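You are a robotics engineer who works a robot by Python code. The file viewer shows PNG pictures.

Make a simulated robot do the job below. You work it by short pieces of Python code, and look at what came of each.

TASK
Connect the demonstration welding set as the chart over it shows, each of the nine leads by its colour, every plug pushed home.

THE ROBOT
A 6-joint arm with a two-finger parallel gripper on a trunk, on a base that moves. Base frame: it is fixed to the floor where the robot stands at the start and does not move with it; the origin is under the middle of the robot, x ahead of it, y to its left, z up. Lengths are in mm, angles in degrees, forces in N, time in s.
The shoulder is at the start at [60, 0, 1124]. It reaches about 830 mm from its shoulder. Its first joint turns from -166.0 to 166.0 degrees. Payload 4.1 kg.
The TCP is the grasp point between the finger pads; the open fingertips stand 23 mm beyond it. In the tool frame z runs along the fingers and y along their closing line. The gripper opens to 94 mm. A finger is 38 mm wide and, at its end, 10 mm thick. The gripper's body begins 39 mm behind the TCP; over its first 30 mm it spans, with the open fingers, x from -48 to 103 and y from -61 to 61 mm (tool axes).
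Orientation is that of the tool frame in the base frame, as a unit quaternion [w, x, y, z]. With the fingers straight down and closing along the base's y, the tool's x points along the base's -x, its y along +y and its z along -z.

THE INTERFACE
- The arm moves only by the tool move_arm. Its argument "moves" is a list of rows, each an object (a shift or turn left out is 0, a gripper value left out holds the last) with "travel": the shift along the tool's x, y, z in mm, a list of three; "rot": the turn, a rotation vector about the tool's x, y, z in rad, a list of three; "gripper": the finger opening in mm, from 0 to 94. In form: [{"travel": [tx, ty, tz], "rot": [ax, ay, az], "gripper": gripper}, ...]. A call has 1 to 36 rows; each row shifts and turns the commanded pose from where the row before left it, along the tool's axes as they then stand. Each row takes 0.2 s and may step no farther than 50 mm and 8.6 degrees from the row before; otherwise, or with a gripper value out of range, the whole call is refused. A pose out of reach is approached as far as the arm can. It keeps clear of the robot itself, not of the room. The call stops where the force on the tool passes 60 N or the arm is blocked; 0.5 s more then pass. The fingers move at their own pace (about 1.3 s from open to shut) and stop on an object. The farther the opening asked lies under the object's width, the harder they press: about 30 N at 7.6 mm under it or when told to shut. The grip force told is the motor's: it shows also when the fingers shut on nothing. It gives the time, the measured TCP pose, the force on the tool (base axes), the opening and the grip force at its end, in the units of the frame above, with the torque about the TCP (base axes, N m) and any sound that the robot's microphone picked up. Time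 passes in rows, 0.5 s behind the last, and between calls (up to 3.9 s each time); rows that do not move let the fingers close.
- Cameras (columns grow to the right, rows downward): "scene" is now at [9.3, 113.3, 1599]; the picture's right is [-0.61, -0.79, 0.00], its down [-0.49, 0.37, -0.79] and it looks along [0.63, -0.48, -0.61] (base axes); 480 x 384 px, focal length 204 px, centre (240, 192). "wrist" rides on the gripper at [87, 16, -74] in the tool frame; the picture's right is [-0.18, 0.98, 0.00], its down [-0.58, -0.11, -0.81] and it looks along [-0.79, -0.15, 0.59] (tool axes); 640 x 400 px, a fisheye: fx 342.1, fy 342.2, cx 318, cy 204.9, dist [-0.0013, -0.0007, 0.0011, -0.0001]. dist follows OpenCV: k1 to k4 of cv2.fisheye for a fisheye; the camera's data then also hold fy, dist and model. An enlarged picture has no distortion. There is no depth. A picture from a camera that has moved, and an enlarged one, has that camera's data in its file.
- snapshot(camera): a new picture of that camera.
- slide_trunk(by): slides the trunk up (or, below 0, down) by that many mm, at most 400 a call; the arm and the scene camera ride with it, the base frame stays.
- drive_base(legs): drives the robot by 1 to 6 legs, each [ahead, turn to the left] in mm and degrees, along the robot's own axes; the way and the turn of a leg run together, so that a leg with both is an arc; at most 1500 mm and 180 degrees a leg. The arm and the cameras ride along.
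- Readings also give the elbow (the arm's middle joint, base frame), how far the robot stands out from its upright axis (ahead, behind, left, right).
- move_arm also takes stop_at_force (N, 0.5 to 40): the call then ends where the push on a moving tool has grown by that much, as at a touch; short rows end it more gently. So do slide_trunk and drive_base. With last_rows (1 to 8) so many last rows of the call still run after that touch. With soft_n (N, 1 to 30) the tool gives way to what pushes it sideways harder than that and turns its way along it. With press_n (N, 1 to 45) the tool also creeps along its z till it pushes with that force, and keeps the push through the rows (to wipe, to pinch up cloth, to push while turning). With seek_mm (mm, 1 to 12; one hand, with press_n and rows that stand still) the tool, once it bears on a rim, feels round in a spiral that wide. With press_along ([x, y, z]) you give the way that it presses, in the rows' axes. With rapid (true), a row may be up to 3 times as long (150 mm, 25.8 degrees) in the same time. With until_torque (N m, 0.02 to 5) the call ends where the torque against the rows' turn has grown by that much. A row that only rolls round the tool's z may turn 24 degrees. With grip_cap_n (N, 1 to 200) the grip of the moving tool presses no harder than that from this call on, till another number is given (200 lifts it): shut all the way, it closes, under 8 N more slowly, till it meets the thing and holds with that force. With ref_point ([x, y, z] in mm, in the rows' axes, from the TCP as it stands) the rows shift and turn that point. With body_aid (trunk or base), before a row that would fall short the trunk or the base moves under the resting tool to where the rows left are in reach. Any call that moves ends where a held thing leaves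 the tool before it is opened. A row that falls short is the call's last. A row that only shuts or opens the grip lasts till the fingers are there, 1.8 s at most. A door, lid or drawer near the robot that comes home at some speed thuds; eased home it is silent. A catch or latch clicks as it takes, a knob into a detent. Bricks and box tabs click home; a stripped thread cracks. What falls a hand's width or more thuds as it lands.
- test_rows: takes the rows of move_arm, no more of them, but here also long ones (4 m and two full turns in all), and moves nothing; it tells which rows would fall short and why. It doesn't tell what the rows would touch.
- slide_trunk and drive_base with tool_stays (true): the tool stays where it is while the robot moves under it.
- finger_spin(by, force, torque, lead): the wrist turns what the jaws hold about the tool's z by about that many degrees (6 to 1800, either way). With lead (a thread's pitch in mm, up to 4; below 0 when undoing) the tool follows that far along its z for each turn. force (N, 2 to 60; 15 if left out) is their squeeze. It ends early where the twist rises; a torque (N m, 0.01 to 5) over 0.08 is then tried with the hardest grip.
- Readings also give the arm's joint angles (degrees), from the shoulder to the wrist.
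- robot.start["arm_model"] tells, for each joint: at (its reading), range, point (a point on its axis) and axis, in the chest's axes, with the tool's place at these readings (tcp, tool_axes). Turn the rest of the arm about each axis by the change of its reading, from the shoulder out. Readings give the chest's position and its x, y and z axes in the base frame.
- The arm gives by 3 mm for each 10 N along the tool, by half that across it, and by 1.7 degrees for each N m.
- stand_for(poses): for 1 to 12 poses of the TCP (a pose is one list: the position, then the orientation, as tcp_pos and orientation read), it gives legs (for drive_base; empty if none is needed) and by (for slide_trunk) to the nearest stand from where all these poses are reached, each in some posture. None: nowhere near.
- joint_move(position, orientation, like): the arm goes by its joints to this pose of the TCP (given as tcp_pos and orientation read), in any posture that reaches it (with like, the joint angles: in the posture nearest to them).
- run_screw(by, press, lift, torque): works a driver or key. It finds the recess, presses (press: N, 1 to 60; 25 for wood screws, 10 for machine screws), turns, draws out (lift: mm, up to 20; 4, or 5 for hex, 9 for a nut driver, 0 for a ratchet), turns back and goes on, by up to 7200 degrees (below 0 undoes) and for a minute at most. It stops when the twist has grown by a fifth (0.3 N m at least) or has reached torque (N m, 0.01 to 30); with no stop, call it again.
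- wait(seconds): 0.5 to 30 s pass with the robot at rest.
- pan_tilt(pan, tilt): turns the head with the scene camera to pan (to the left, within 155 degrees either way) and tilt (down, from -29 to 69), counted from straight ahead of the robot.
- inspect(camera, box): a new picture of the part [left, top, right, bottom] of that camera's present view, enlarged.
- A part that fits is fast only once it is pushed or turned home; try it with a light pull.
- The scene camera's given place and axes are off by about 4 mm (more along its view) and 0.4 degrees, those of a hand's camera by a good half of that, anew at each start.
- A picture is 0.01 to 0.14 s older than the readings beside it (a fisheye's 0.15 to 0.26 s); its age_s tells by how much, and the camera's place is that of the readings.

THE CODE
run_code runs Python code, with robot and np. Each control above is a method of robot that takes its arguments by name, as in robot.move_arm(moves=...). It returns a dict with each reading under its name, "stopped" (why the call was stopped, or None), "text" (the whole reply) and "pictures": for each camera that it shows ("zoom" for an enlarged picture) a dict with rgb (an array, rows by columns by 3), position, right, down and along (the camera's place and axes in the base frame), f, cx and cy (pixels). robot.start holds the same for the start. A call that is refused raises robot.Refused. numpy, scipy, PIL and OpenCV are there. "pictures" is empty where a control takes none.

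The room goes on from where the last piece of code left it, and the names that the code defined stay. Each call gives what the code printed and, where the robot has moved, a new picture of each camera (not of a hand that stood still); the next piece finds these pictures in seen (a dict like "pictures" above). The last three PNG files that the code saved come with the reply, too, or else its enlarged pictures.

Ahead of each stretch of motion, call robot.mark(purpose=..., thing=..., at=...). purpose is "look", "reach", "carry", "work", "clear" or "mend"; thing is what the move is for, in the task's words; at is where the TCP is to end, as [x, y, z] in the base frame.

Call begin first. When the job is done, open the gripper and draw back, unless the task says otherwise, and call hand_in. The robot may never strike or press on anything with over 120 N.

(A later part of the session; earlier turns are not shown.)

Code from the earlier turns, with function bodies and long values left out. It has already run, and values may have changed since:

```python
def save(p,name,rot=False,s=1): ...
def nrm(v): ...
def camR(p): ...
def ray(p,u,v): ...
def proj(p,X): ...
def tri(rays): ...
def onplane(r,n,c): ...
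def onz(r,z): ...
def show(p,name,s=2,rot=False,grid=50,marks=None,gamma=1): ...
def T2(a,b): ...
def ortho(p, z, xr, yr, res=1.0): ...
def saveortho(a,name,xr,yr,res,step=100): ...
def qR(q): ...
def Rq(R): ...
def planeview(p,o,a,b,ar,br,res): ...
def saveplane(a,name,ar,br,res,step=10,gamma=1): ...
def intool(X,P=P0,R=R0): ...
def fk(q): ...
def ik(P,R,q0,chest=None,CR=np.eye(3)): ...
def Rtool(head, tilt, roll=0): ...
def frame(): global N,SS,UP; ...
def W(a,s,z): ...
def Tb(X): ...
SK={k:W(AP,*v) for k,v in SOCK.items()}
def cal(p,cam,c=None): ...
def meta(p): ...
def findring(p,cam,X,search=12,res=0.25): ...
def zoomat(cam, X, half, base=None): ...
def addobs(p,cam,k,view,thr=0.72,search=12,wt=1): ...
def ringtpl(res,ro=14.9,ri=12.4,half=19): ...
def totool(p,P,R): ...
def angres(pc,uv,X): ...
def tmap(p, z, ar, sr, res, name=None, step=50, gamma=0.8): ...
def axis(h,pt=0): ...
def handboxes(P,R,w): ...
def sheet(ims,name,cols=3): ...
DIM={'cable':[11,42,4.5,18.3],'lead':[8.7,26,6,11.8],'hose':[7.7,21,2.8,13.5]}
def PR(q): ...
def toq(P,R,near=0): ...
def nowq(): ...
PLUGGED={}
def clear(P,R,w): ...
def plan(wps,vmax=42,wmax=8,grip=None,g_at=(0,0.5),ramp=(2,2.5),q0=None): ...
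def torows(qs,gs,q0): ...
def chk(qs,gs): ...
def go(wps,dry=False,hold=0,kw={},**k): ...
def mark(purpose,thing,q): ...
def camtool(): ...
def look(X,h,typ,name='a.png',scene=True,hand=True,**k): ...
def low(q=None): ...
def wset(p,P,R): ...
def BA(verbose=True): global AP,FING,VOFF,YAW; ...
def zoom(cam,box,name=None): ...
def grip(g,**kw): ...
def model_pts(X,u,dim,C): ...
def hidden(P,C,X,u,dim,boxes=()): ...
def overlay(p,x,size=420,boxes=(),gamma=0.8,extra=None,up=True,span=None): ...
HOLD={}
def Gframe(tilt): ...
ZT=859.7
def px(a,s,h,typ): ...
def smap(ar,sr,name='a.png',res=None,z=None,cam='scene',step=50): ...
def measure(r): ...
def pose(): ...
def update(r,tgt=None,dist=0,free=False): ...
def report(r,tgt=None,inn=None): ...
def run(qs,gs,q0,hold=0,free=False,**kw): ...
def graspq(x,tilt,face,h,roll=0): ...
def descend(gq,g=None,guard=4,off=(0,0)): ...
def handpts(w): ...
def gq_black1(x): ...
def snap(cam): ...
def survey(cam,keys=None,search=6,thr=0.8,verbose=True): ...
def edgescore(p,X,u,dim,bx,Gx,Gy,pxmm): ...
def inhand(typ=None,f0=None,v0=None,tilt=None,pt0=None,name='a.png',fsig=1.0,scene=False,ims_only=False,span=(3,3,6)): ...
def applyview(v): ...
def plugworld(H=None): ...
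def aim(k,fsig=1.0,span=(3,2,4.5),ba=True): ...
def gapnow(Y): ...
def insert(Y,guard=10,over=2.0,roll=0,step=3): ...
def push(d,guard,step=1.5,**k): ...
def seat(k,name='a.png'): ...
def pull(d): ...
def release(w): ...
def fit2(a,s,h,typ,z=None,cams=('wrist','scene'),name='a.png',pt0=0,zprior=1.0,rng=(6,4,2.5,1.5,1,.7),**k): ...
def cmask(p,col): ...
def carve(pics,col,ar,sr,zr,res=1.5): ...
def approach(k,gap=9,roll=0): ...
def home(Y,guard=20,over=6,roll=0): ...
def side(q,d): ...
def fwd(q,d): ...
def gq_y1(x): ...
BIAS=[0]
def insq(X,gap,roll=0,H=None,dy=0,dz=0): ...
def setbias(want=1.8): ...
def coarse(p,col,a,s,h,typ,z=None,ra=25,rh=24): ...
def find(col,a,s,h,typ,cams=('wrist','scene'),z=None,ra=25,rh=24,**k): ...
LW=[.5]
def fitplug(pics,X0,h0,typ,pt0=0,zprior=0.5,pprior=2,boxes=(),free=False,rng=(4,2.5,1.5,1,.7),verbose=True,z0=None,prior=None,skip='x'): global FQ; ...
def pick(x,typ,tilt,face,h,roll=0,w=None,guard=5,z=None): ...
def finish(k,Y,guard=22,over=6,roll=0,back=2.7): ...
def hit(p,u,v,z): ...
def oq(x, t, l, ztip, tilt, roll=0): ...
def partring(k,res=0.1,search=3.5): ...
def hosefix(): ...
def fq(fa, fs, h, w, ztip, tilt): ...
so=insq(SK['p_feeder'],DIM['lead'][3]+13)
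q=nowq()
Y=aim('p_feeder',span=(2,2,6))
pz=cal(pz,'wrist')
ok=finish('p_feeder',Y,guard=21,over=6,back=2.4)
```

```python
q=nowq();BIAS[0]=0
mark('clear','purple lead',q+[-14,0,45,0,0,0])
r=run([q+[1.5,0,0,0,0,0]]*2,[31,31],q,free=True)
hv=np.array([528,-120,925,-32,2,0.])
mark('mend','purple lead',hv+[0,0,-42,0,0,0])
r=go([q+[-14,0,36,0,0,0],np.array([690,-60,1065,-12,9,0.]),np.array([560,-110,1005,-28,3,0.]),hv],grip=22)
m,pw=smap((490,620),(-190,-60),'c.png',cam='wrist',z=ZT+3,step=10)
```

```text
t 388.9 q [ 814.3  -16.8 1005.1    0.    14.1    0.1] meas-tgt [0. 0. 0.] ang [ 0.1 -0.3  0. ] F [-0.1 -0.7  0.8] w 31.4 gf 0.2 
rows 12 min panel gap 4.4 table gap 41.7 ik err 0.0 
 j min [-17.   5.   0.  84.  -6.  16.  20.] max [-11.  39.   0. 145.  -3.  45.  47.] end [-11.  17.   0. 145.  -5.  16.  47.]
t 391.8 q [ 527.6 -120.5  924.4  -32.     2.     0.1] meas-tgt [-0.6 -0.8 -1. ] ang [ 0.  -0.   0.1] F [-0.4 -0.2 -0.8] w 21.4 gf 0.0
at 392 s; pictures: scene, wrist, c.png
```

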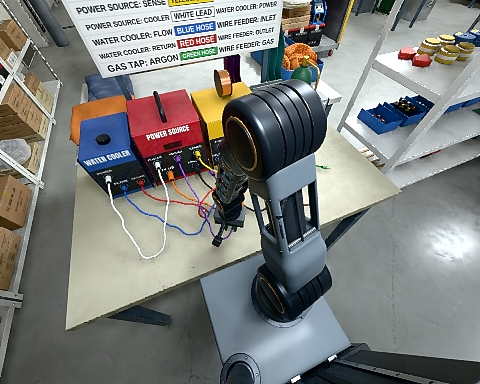

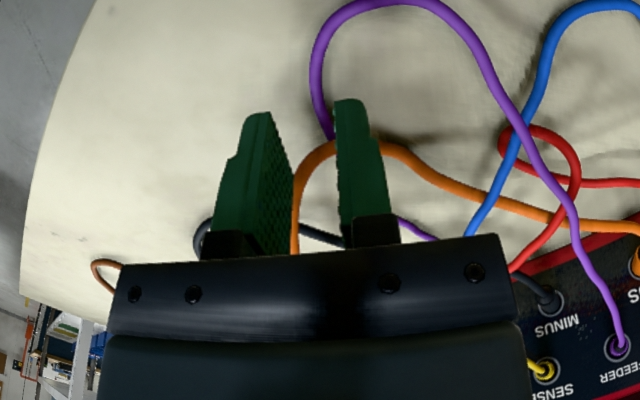

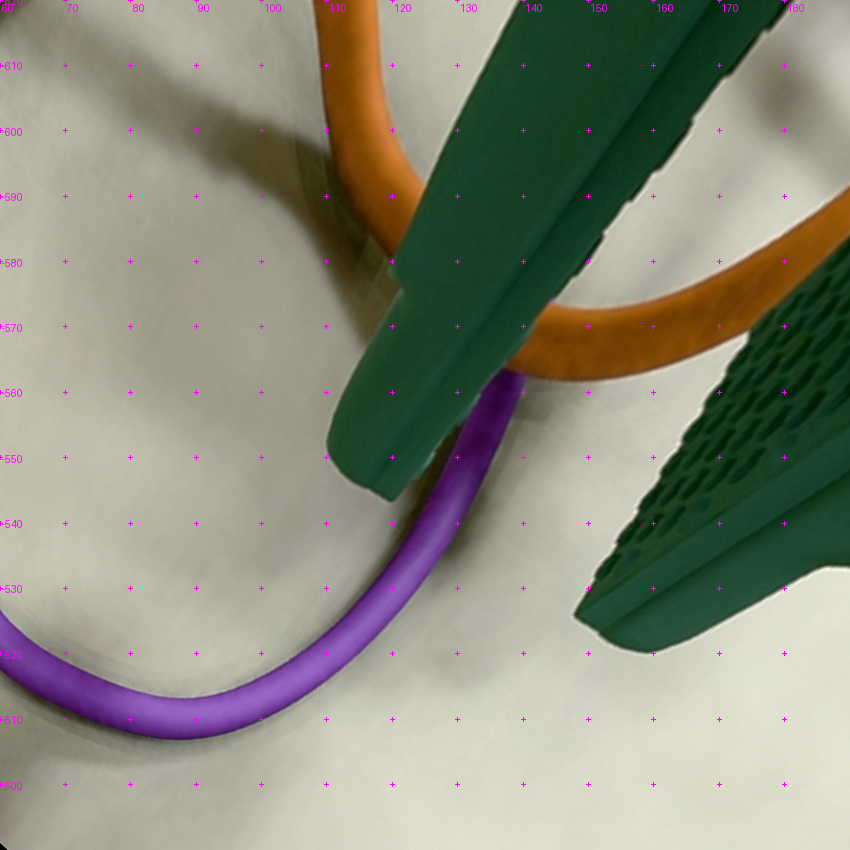

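```python
gq=np.array([533.5,-121,ZT+.2+23.6,-36,2,0.])
r=go([gq+[0,0,7,0,0,0]],vmax=14,grip=20)
qs,gs,q0=plan([gq],vmax=4);r=run(qs,gs,q0,stop_at_force=5)
r=grip(0,grip_cap_n=15)
pz=zoom('wrist',[200,30,440,230]); show(pz,'z1.png',s=900/pz['rgb'].shape[1],grid=0,rot=True)
```

```text
rows 5 min panel gap 269.1 table gap 7.2 ik err 0.0 
 j min [-11.  18.   0. 143.  -8.  10.  47.] max [-11.  25.   0. 145.  -5.  15.  54.] end [-11.  25.   0. 143.  -8.  10.  54.]
t 393.3 q [ 533.8 -121.3  890.2  -36.     2.     0. ] meas-tgt [ 0.7 -0.8 -0.7] ang [-0. -0.  0.] F [-0.1 -0.2 -0.3] w 19.5 gf 0.1 
t 394.5 q [ 533.6 -121.1  883.5  -36.     2.     0. ] meas-tgt [ 0.2 -0.4 -0.1] ang [-0. -0.  0.] F [ 0.6  0.7 -0.2] w 19.5 gf 0.1 
t 396.3 q [ 533.6 -121.1  883.5  -36.     2.     0. ]  F [ 0.8 -0.1  0.3] w 5.4 gf 16.0 
    mean force: [0.22, 0.06, 0.1]
at 396 s; pictures: scene, wrist, z1.png
```

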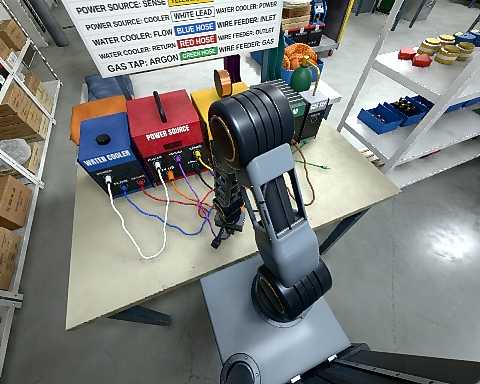

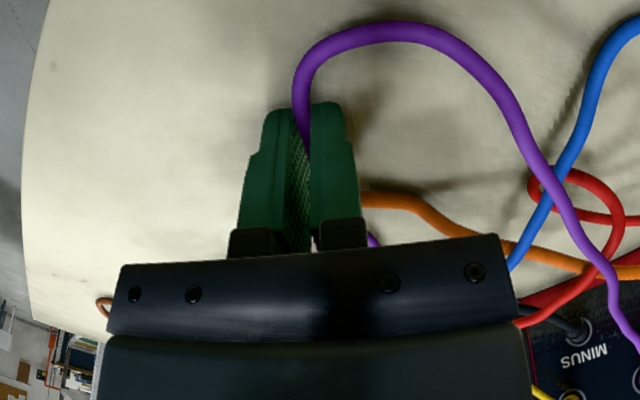

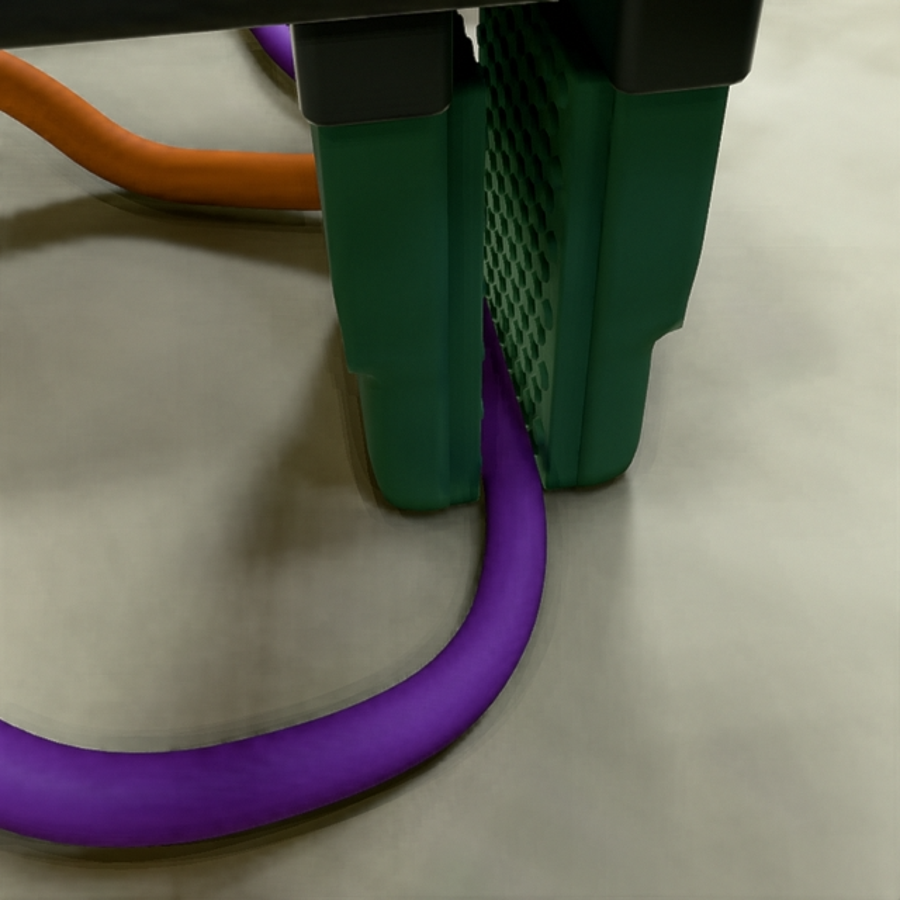

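```python
wp=[np.array([508,-106,912,-32,-8,0.]),np.array([492,-60,1000,-36,-20,0.]),np.array([495,40,1100,-56,-26,0.]),np.array([505,130,1150,-78,-24,0.])]
mark('mend','purple lead',wp[-1])
r=go(wp,vmax=26)
pz=zoom('scene',[130,120,350,320]); show(pz,'z1.png',s=1100/pz['rgb'].shape[1],grid=0)
```

```text
rows 17 min panel gap 272.7 table gap 5.2 ik err 0.0 
 j min [-42.  -4.   0. 120.   0.  11.  28.] max [-10.  26.   0. 144.  31.  59. 105.] end [-42.  -2.   0. 120.  26.  53. 105.]
t 400.1 q [ 506.5  129.5 1148.5  -78.5  -23.5   -0. ] meas-tgt [ 2.8 -1.  -2.9] ang [-0.5  0.5 -0. ] F [13.7 -8.  -6.7] w 6.2 gf 17.4
at 400 s; pictures: scene, wrist, z1.png
```

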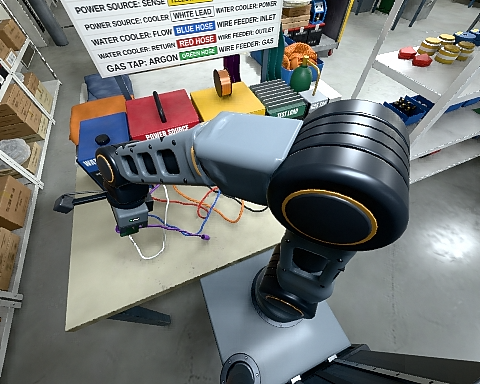

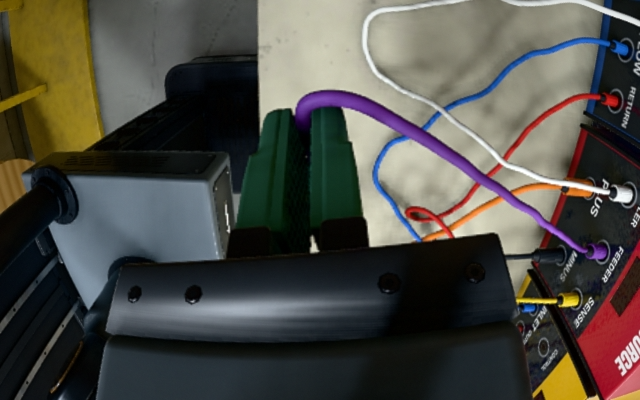

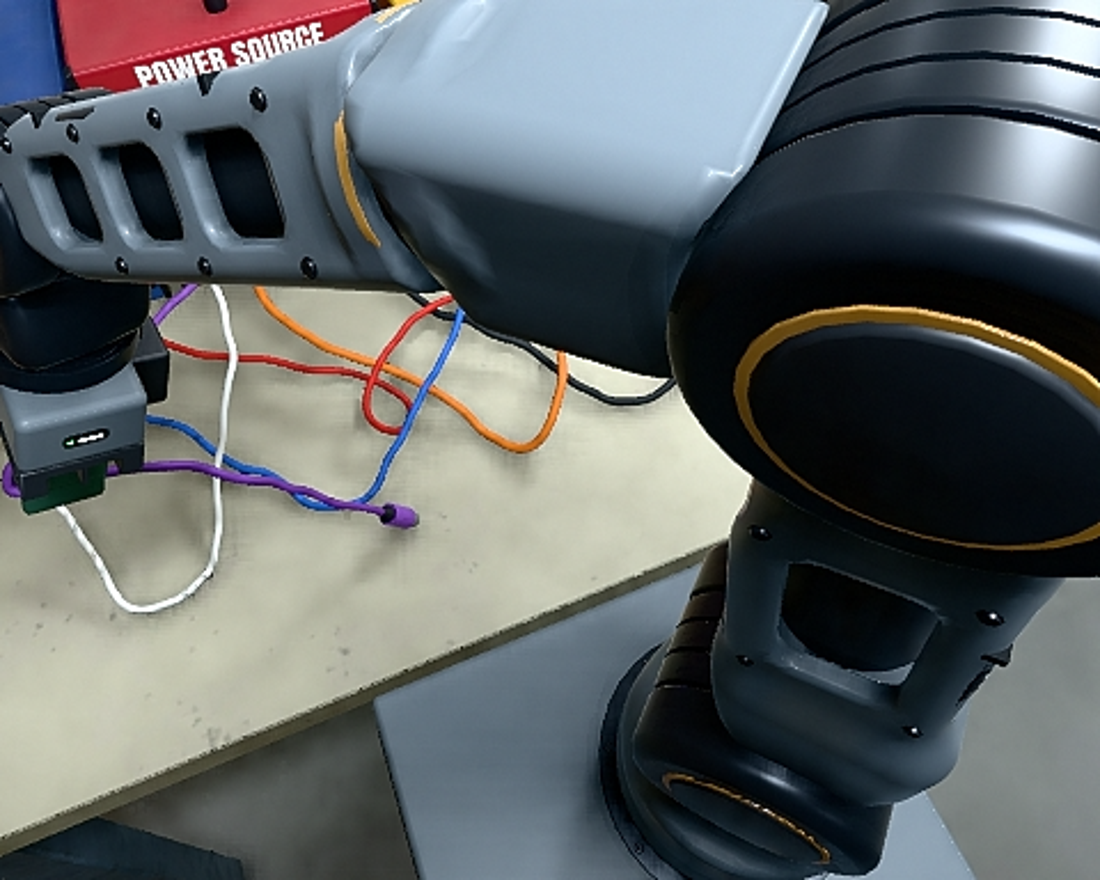

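```python
wp=[np.array([522,100,1115,-86,-16,0.]),np.array([522,65,1030,-94,-4,0.]),np.array([518,42,945,-96,0,0.])]
mark('mend','purple lead',np.array([518,35,884,-96,0,0]))
r=go(wp,vmax=22)
pz=zoom('scene',[130,120,350,320]); show(pz,'z1.png',s=1100/pz['rgb'].shape[1],grid=0)
```

```text
rows 13 min panel gap 277.8 table gap 62.3 ik err 0.0 
 j min [-42.  -2.   0. 120.  -0.  27. 108.] max [-40.  20.   0. 133.  24.  52. 136.] end [-40.  20.   0. 133.  -0.  27. 136.]
t 403.2 q [517.1  43.1 945.4 -95.6  -0.3  -0.1] meas-tgt [-2.   2.4  0.9] ang [ 0.4 -0.3 -0.1] F [-0.8  0.2 -0.2] w 5.6 gf 15.5
at 403 s; pictures: scene, wrist, z1.png
```

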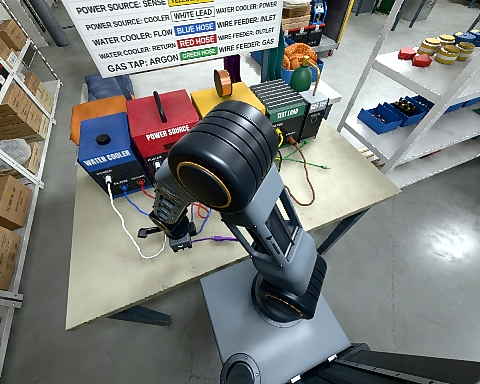

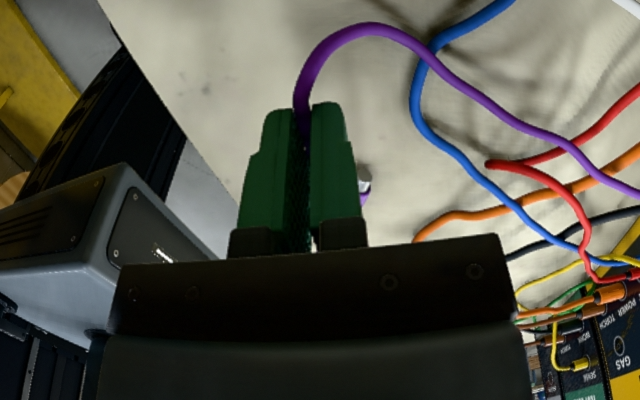

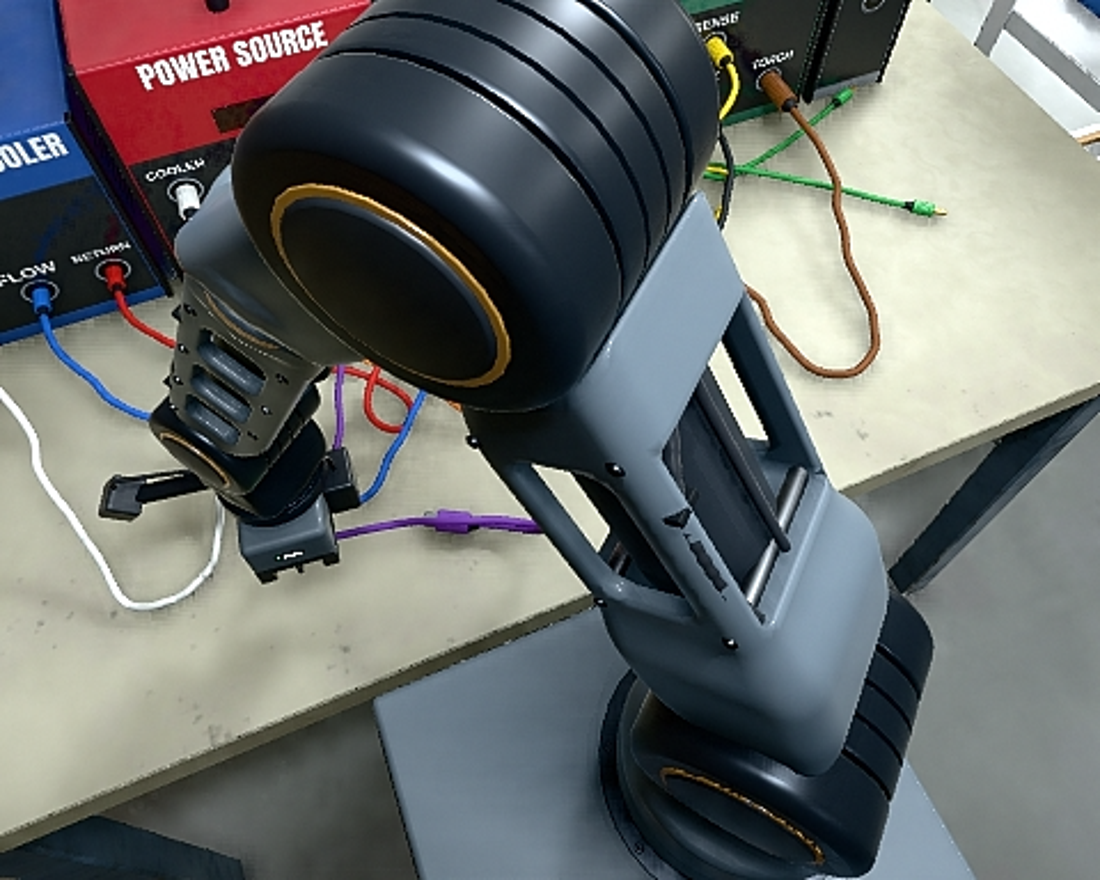

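```python
wp=[np.array([528,25,1030,-95,10,0.]),np.array([535,-20,1095,-94,20,0.]),np.array([535,-75,1085,-94,22,0.])]
r=go(wp,vmax=26)
pz=zoom('scene',[130,120,350,320]); show(pz,'z1.png',s=1100/pz['rgb'].shape[1],grid=0)
```

```text
rows 11 min panel gap 264.7 table gap 70.0 ik err 0.0 
 j min [-40.  -0.   0. 123. -20.  29. 135.] max [-30.  19.   0. 132.  -1.  67. 141.] end [-30.  -0.   0. 130. -20.  64. 135.]
t 405.8 q [ 534.6  -74.4 1085.2  -94.    22.     0.1] meas-tgt [-0.9  1.4  0.5] ang [0.  0.  0.1] F [-0.6  0.5 -0.6] w 5.6 gf 15.6
at 406 s; pictures: scene, wrist, z1.png
```

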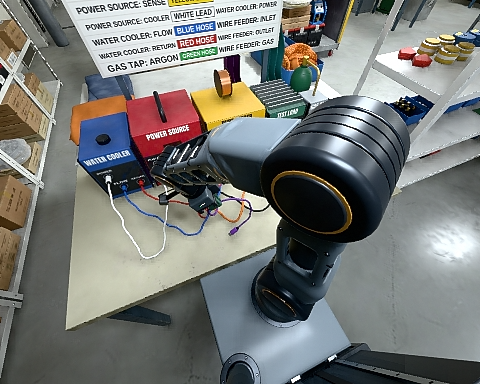

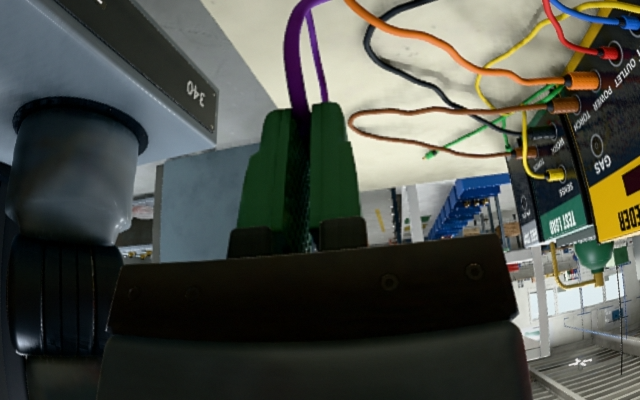

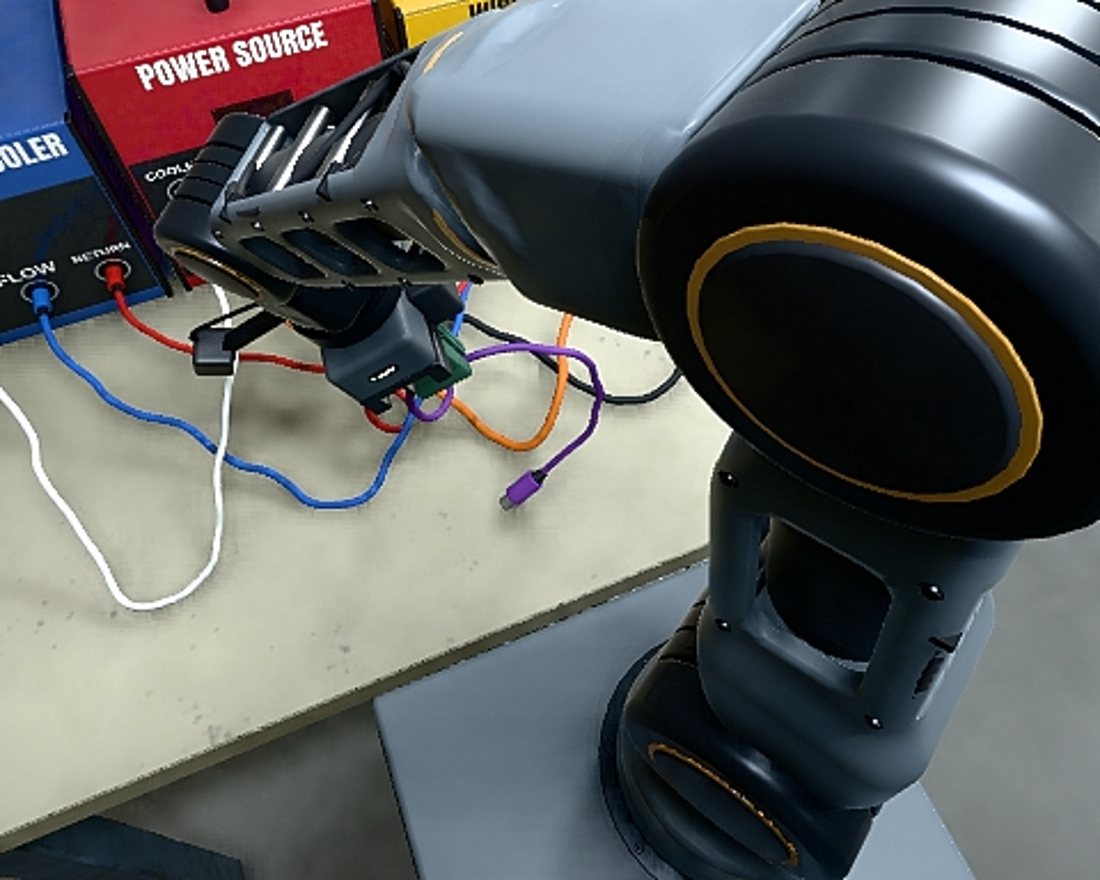

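```python
r=go([np.array([555,-110,1160,-96,26,0.])],vmax=20)
pz=zoom('scene',[150,140,330,300]); show(pz,'z1.png',s=1100/pz['rgb'].shape[1],grid=0)
```

```text
rows 7 min panel gap 256.0 table gap 201.5 ik err 0.0 
 j min [-30.  -5.   0. 122. -23.  65. 128.] max [-24.  -1.   0. 130. -20.  78. 135.] end [-24.  -5.   0. 122. -23.  78. 128.]
t 407.6 q [ 554.8 -109.3 1159.6  -95.8   25.9   -0.1] meas-tgt [-0.4  2.  -1.2] ang [ 0.2 -0.1 -0.1] F [-0.2  0.9 -0.9] w 5.6 gf 15.3
at 408 s; pictures: scene, wrist, z1.png
```

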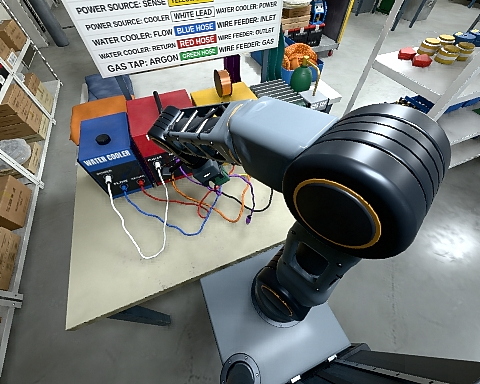

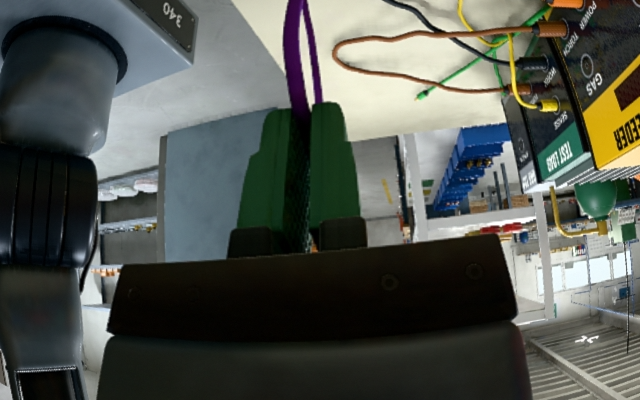

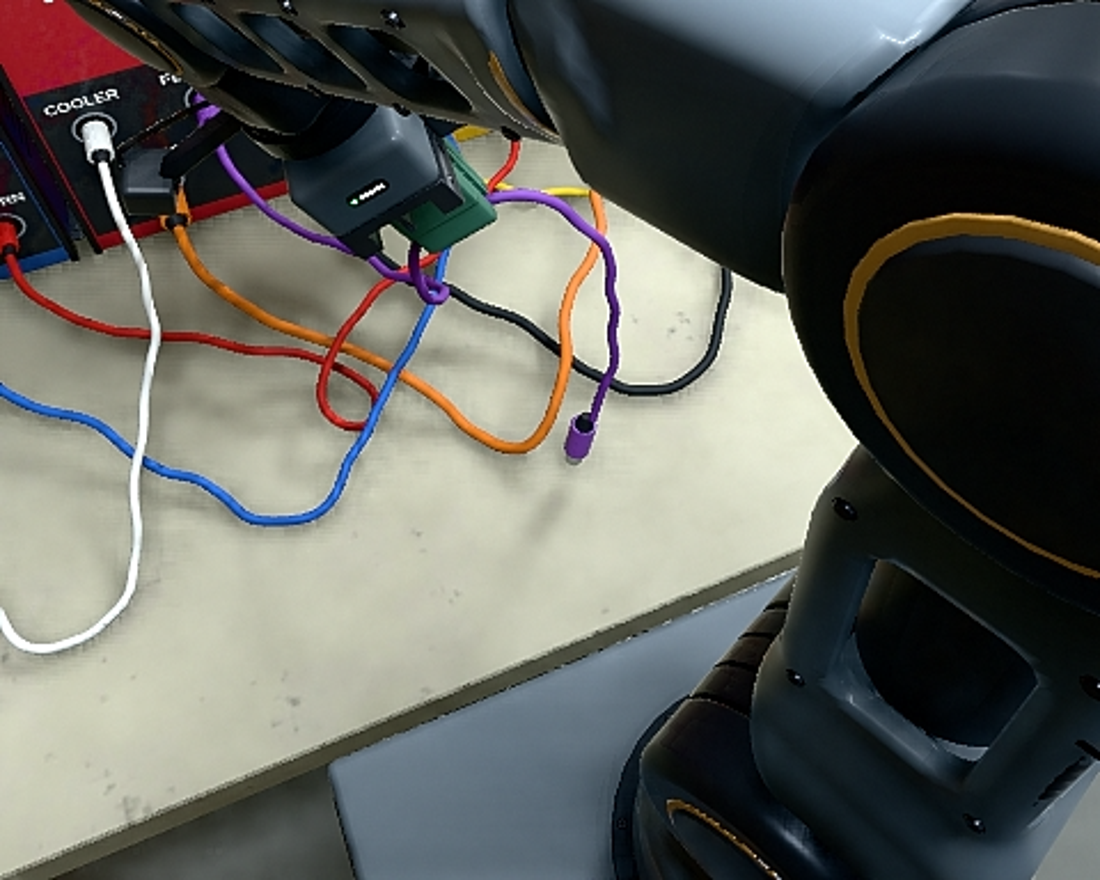

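```python
wp=[np.array([545,-95,1122,-96,16,0.]),np.array([535,-20,1075,-96,2,0.]),np.array([527,45,1000,-96,-8,0.]),np.array([522,85,925,-96,-5,0.]),np.array([521,88,889,-96,0,0.])]
mark('mend','purple lead',wp[-1])
r=go(wp,vmax=26)
pz=zoom('scene',[150,140,330,300]); show(pz,'z1.png',s=1100/pz['rgb'].shape[1],grid=0)
```

```text
rows 16 min panel gap 255.9 table gap 6.3 ik err 0.0 
 j min [-45.  -6.   0. 123. -21.  21. 122.] max [-23.  33.   0. 134.  12.  76. 141.] end [-45.  33.   0. 125.   0.  22. 141.]
t 412.3 q [521.   88.1 889.1 -96.    0.    0. ] meas-tgt [0.  0.2 0.1] ang [-0.  0.  0.] F [0.4 0.1 0.1] w 5.6 gf 15.6
at 412 s; pictures: scene, wrist, z1.png
```

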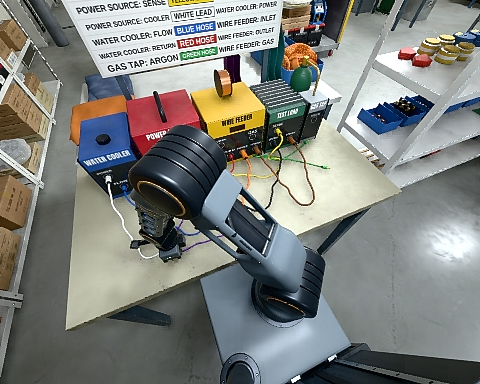

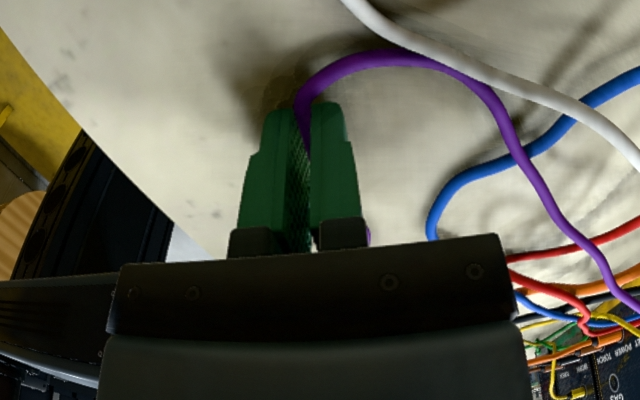

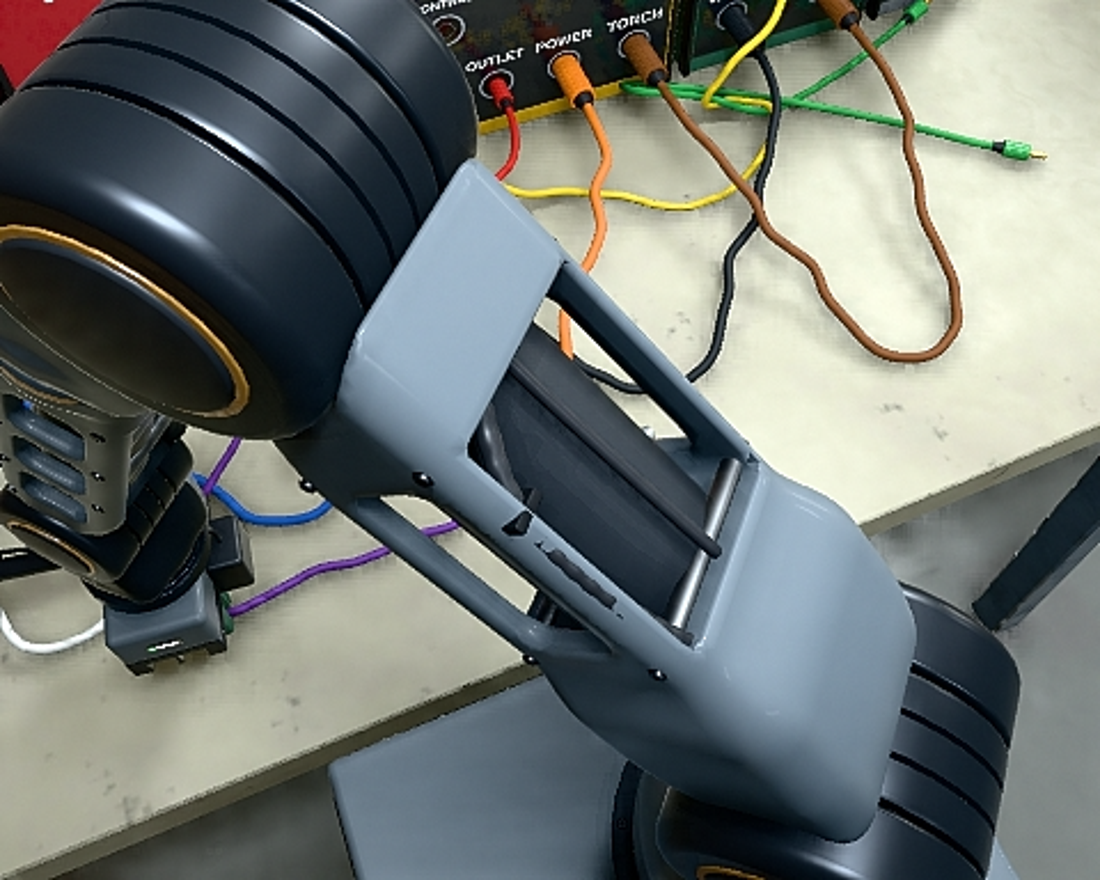

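```python
q=nowq()
r=run([q+[0,0,-3,0,0,0],q+[0,0,-3,0,0,0]],[20,20],q,free=True,grip_cap_n=200)
xx=px(530,-228,-87,'lead');gq=oq(xx,-37,0,ZT,13.5)
mark('reach','purple lead',gq)
r=go([q+[0,-8,32,0,2,0],np.array([530,-60,950,-91,8,0.]),gq+[0,14,50,0,-3,0]],grip=29)
LW[0]=.15
x=find('purple',530,-228,-87,'lead',cams=('wrist',),name='b.png',ra=30,rh=24)
pz=zoom('scene',[140,130,300,290]); show(pz,'z1.png',s=1000/pz['rgb'].shape[1],grid=0)
```

```text
t 413.4 q [521.2  88.1 886.6 -96.1   0.    0.1] meas-tgt [0. 0. 0.] ang [-0.1 -0.   0. ] F [-0.5 -0.1  0.4] w 20.5 gf 0.1 
rows 10 min panel gap 270.8 table gap 14.9 ik err 0.0 
 j min [-45.  14.   0. 125. -29.  22. 119.] max [ -5.  32.   0. 145.  -1.  31. 143.] end [ -5.  15.   0. 145. -29.  22. 119.]
t 415.9 q [ 528.4 -176.6  936.5  -87.    10.5    0. ] meas-tgt [ 0.5  0.8 -0. ] ang [0. 0. 0.] F [0.  0.  0.5] w 29.5 gf 0.0 
coarse 527.9 -229.4 -83 face [ 530.94 -222.43  868.6 ] head(table) -85.9 pitch 0.7  n 81 med 0.06
at 416 s; pictures: scene, wrist, b.png, z1.png
```

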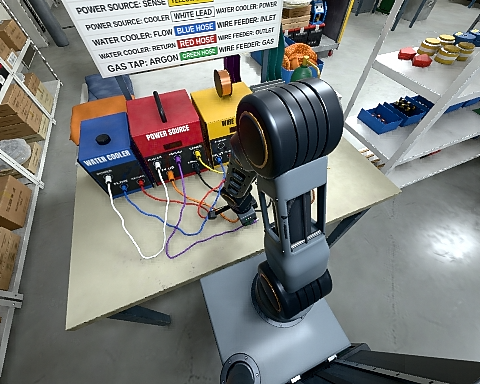

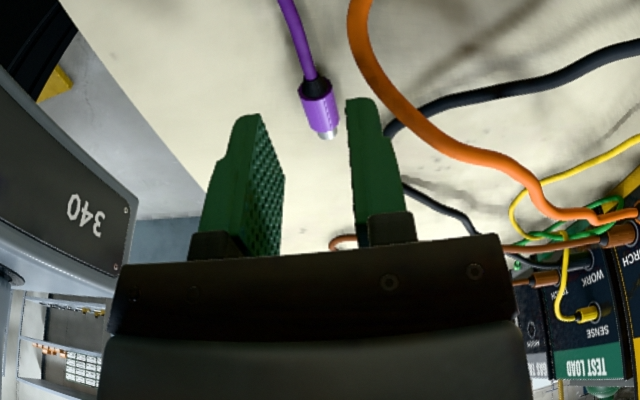

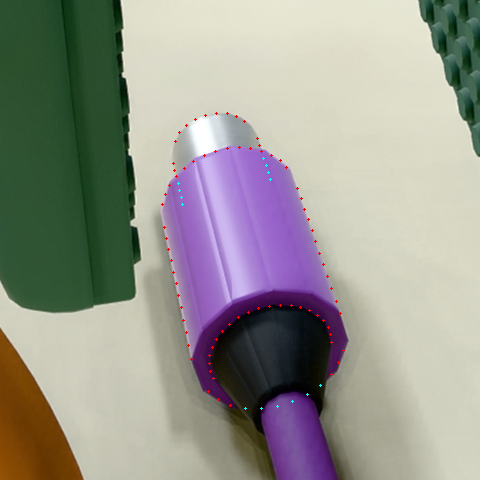

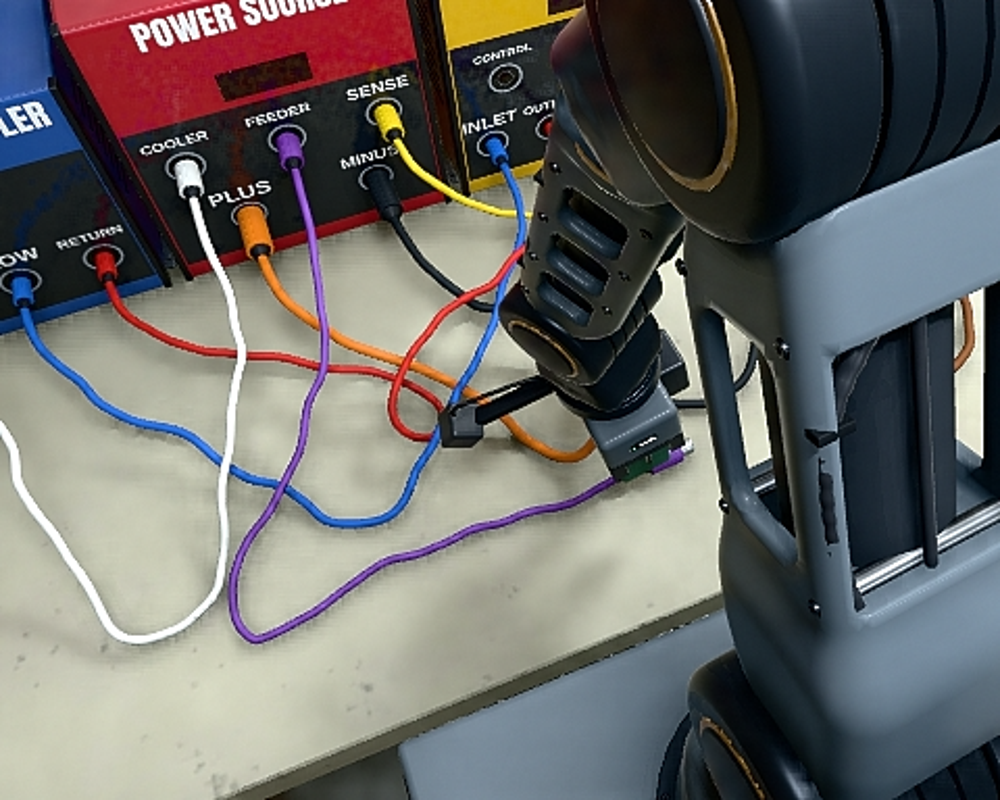

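```python
ok=pick(x,'lead',13.5,37.6,8.8,w=25,guard=6);print(ok,HOLD)
```

```text
t 419.1 q [ 528.2 -184.9  886.8  -85.8   13.7   -0.1] meas-tgt [0. 0. 0.] ang [ 0.1  0.2 -0.1] F [-0.6  0.3  0.3] w 24.5 gf 0.1 STOP stopped in row 12: the force on the tool changed by as much as was asked; the commanded pose now lies on the row's line, as far along as the tool got
    stopped in row 12: the force on the tool changed by as much as was asked; the commanded pose now lies on the row's line, as far along as the tool got
t 419.8 q [ 528.2 -184.9  886.8  -85.8   13.7   -0.1]  F [ 0.4  0.2 -0.4] w 16.5 gf 30.2 
    mean force: [-0.08, -0.13, 0.33]
in hand: face f 37.30 y -0.04 v -18.36 pitch 1.1 score 0.84
True {'typ': 'lead', 'tilt': 13.5, 'f': np.float64(37.298681418273745), 'v': np.float64(-18.359220492745365), 'pt': np.float64(1.053589686308948), 'y': np.float64(-0.043170325579479904), 'yaw': 0, 'x': array([ 37.3 ,  -0.04, -18.36,   0.  ,   1.05,   8.85,  26.3 ,   5.9 ,  11.5 ])}
at 420 s; pictures: scene, wrist, a.png
```

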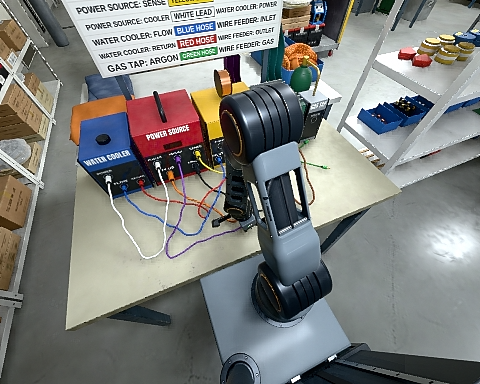

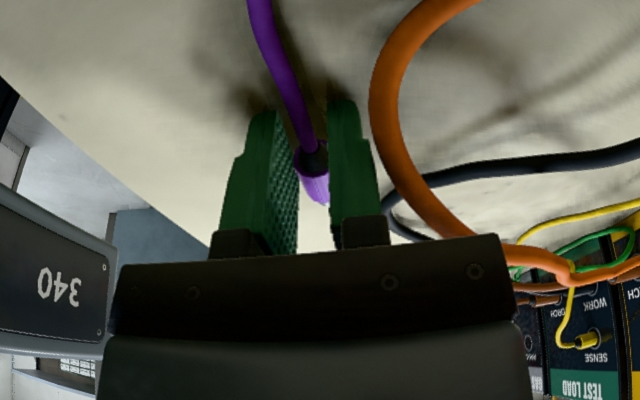

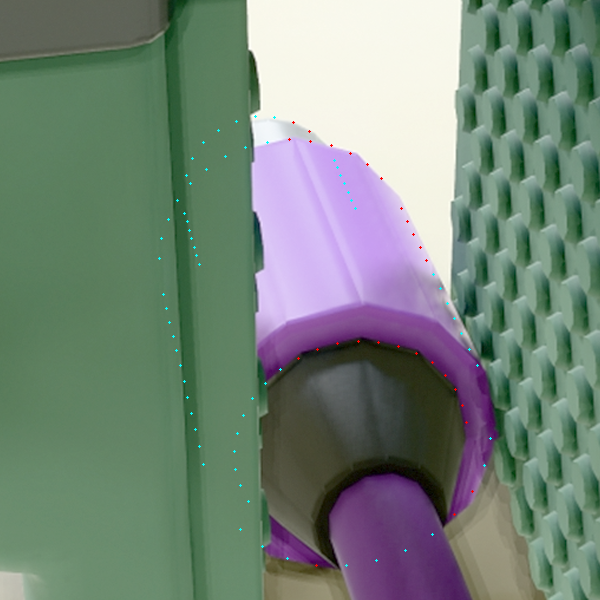

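```python
setbias(2);q=nowq()
so=insq(SK['f_control'],DIM['lead'][3]+13);print(so)
mark('carry','purple lead',so)
r=go([q+[-3,0,35,0,0,0],np.array([565,-195,990,-66,11,0.]),np.array([665,-202,1040,-25,13,0.]),so+[-30,0,10,-3,0,0],so],vmax=32)
Y=aim('f_control',span=(2,2,6))
pz=zoom('scene',[110,120,330,320]); show(pz,'z1.png',s=1100/pz['rgb'].shape[1],grid=0)
```

```text
bias 1.25 hand to panel at home 2.3
[ 789.45 -201.64 1005.38   -0.     13.7     0.  ]
rows 16 min panel gap 26.8 table gap 9.1 ik err 0.0 
 j min [ -5.   7.   0.  96. -53.  17.  -5.] max [  4.  33.   0. 146.   2.  37. 142.] end [ 4. 33.  0. 96.  2. 37. -5.]
t 423.5 q [ 790.6 -203.  1005.3   -0.2   13.6    0.1] meas-tgt [ 1.8 -2.1 -0.1] ang [-0.2 -0.1  0.1] F [-0.3 -0.4 -0.3] w 16.5 gf 30.1 
wrist {'f_gas': (0.93, [0.5, 1.1])}
in hand: face f 37.51 y 0.05 v -18.32 pitch 1.3 score 0.80
ring fit 0.83 shift (right,down,scale) [0.56 0.01 1.  ] | tip - hole (a,s,z) [-12.03  -0.85  -0.6 ] axis [-0.2  1.3] AP 851.3
at 423 s; pictures: scene, wrist, a.png, z1.png
```

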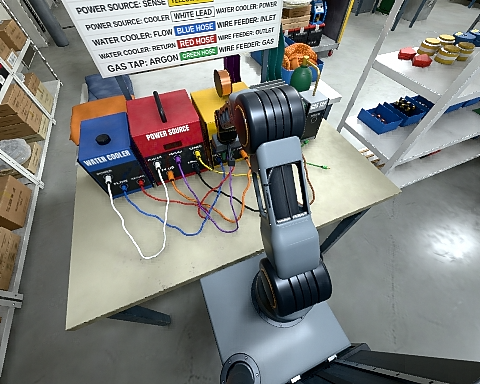

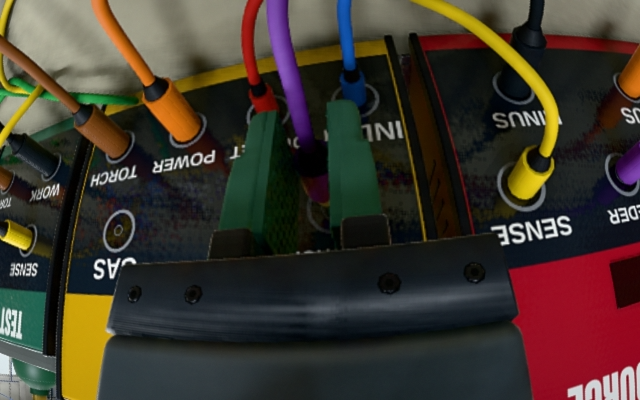

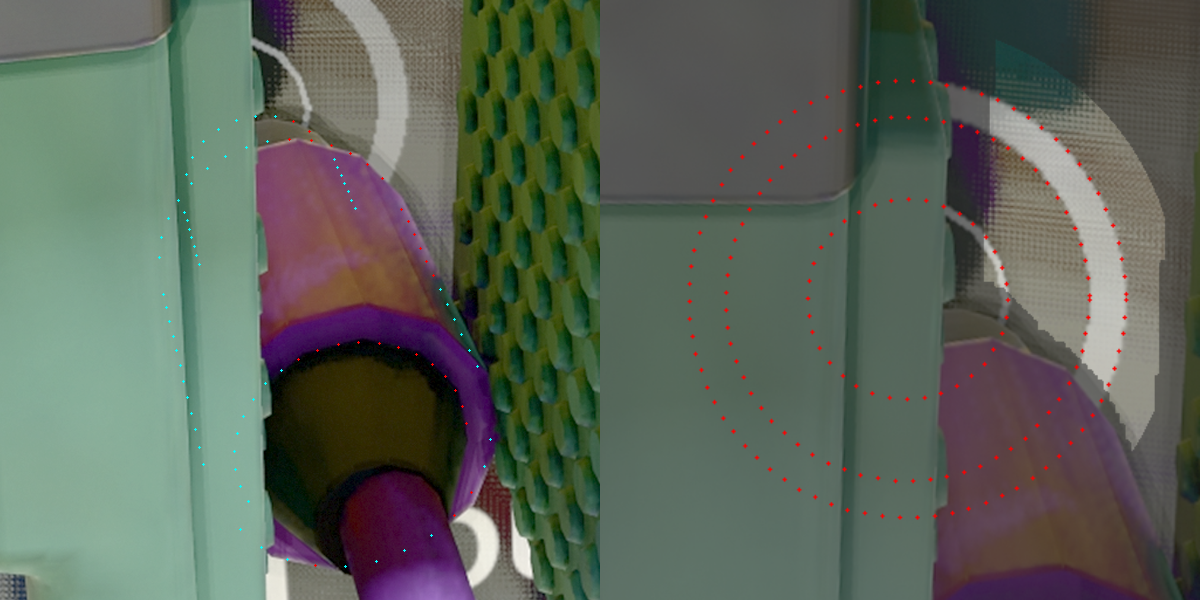

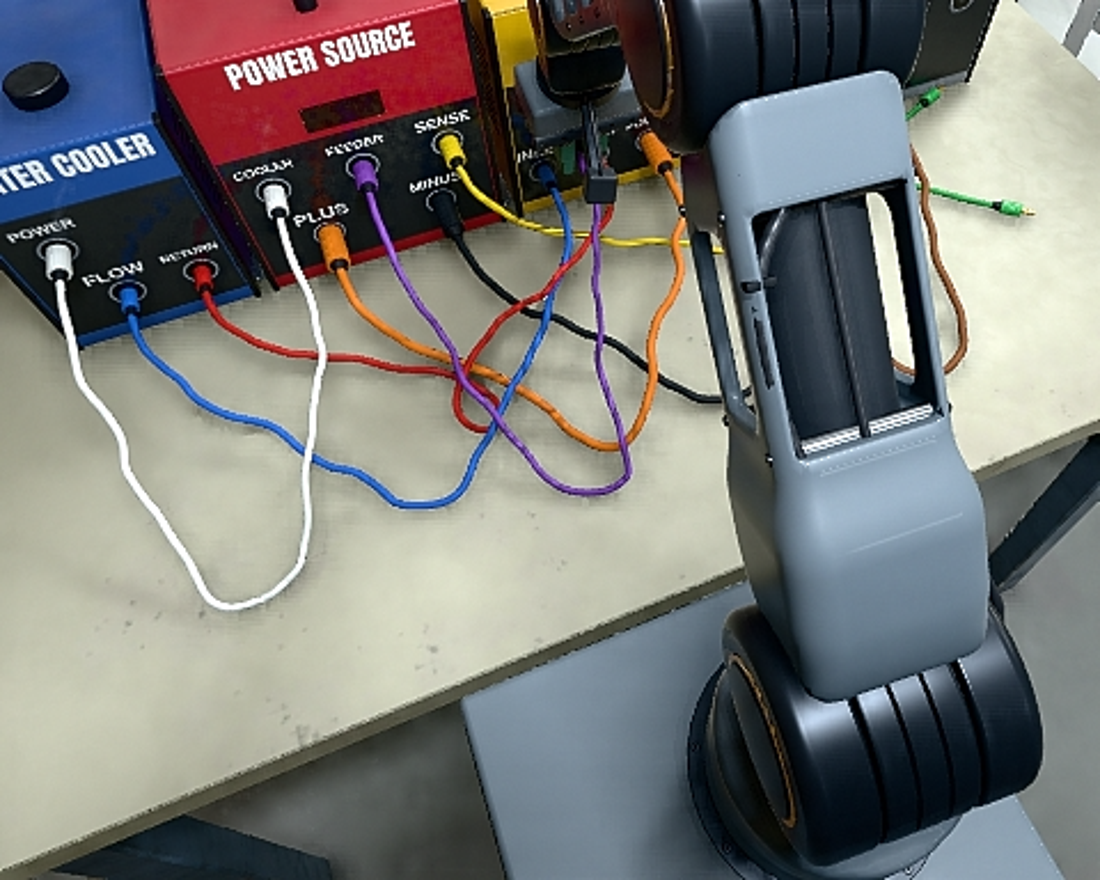

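```python
setbias()
mark('work','purple lead',insq(Y,0))
ok=finish('f_control',Y,guard=21,over=6,back=2.4);print(ok,PLUGGED)
def seat(k,cam,typ,name=None):
    # fit a plugged-in plug and tell how far its face stands from the panel
    X=SK[k];F=Tb(X)
    x=fit2(F[0],F[1],0,typ,z=X[2],cams=cam,name=name or 't.png',rng=(3,2,1.5,1,.7),zprior=.5)
    return x
pz=zoomat('scene',SK['p_feeder']-N*15,40);show(pz,'z1.png',s=800/pz['rgb'].shape[0],grid=0,gamma=.8)
pz=zoomat('scene',SK['p_cooler']-N*15,40);show(pz,'z2.png',s=800/pz['rgb'].shape[0],grid=0,gamma=.8)
```

```text
bias 1.0 hand to panel at home 1.9
t 425.8 q [ 815.1 -201.6 1005.2    0.1   12.9    0.1] meas-tgt [0. 0. 0.] ang [ 0.1 -0.4  0.1] F [-12.4   0.6   0.6] w 16.4 gf 30.6 
    heard: snap
gap [-1.1  -0.8   0.85] torque [0.11, 0.24, -0.09]
t 426.8 q [ 813.8 -202.3 1005.7    0.2   13.6    0.2] meas-tgt [0. 0. 0.] ang [0.1 0.8 0. ] F [ 6.4 -0.5 -3.5] w 16.5 gf 30.4 
    mean force: [7.6, -1.46, -2.62]
pull 7.7 N, moved -1.4 gap [ 0.   -0.19 -0.14]
True {'p_minus': 'cable', 't_work': 'cable', 't_sense': 'lead', 'p_sense': 'lead', 'f_torch': 'cable', 't_torch': 'cable', 'p_plus': 'cable', 'f_power': 'cable', 'c_flow': 'hose', 'f_inlet': 'hose', 'c_return': 'hose', 'f_outlet': 'hose', 'c_power': 'lead', 'p_cooler': 'lead', 'p_feeder': 'lead', 'f_control': 'lead'}
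at 427 s; pictures: scene, wrist, z1.png, z2.png
```

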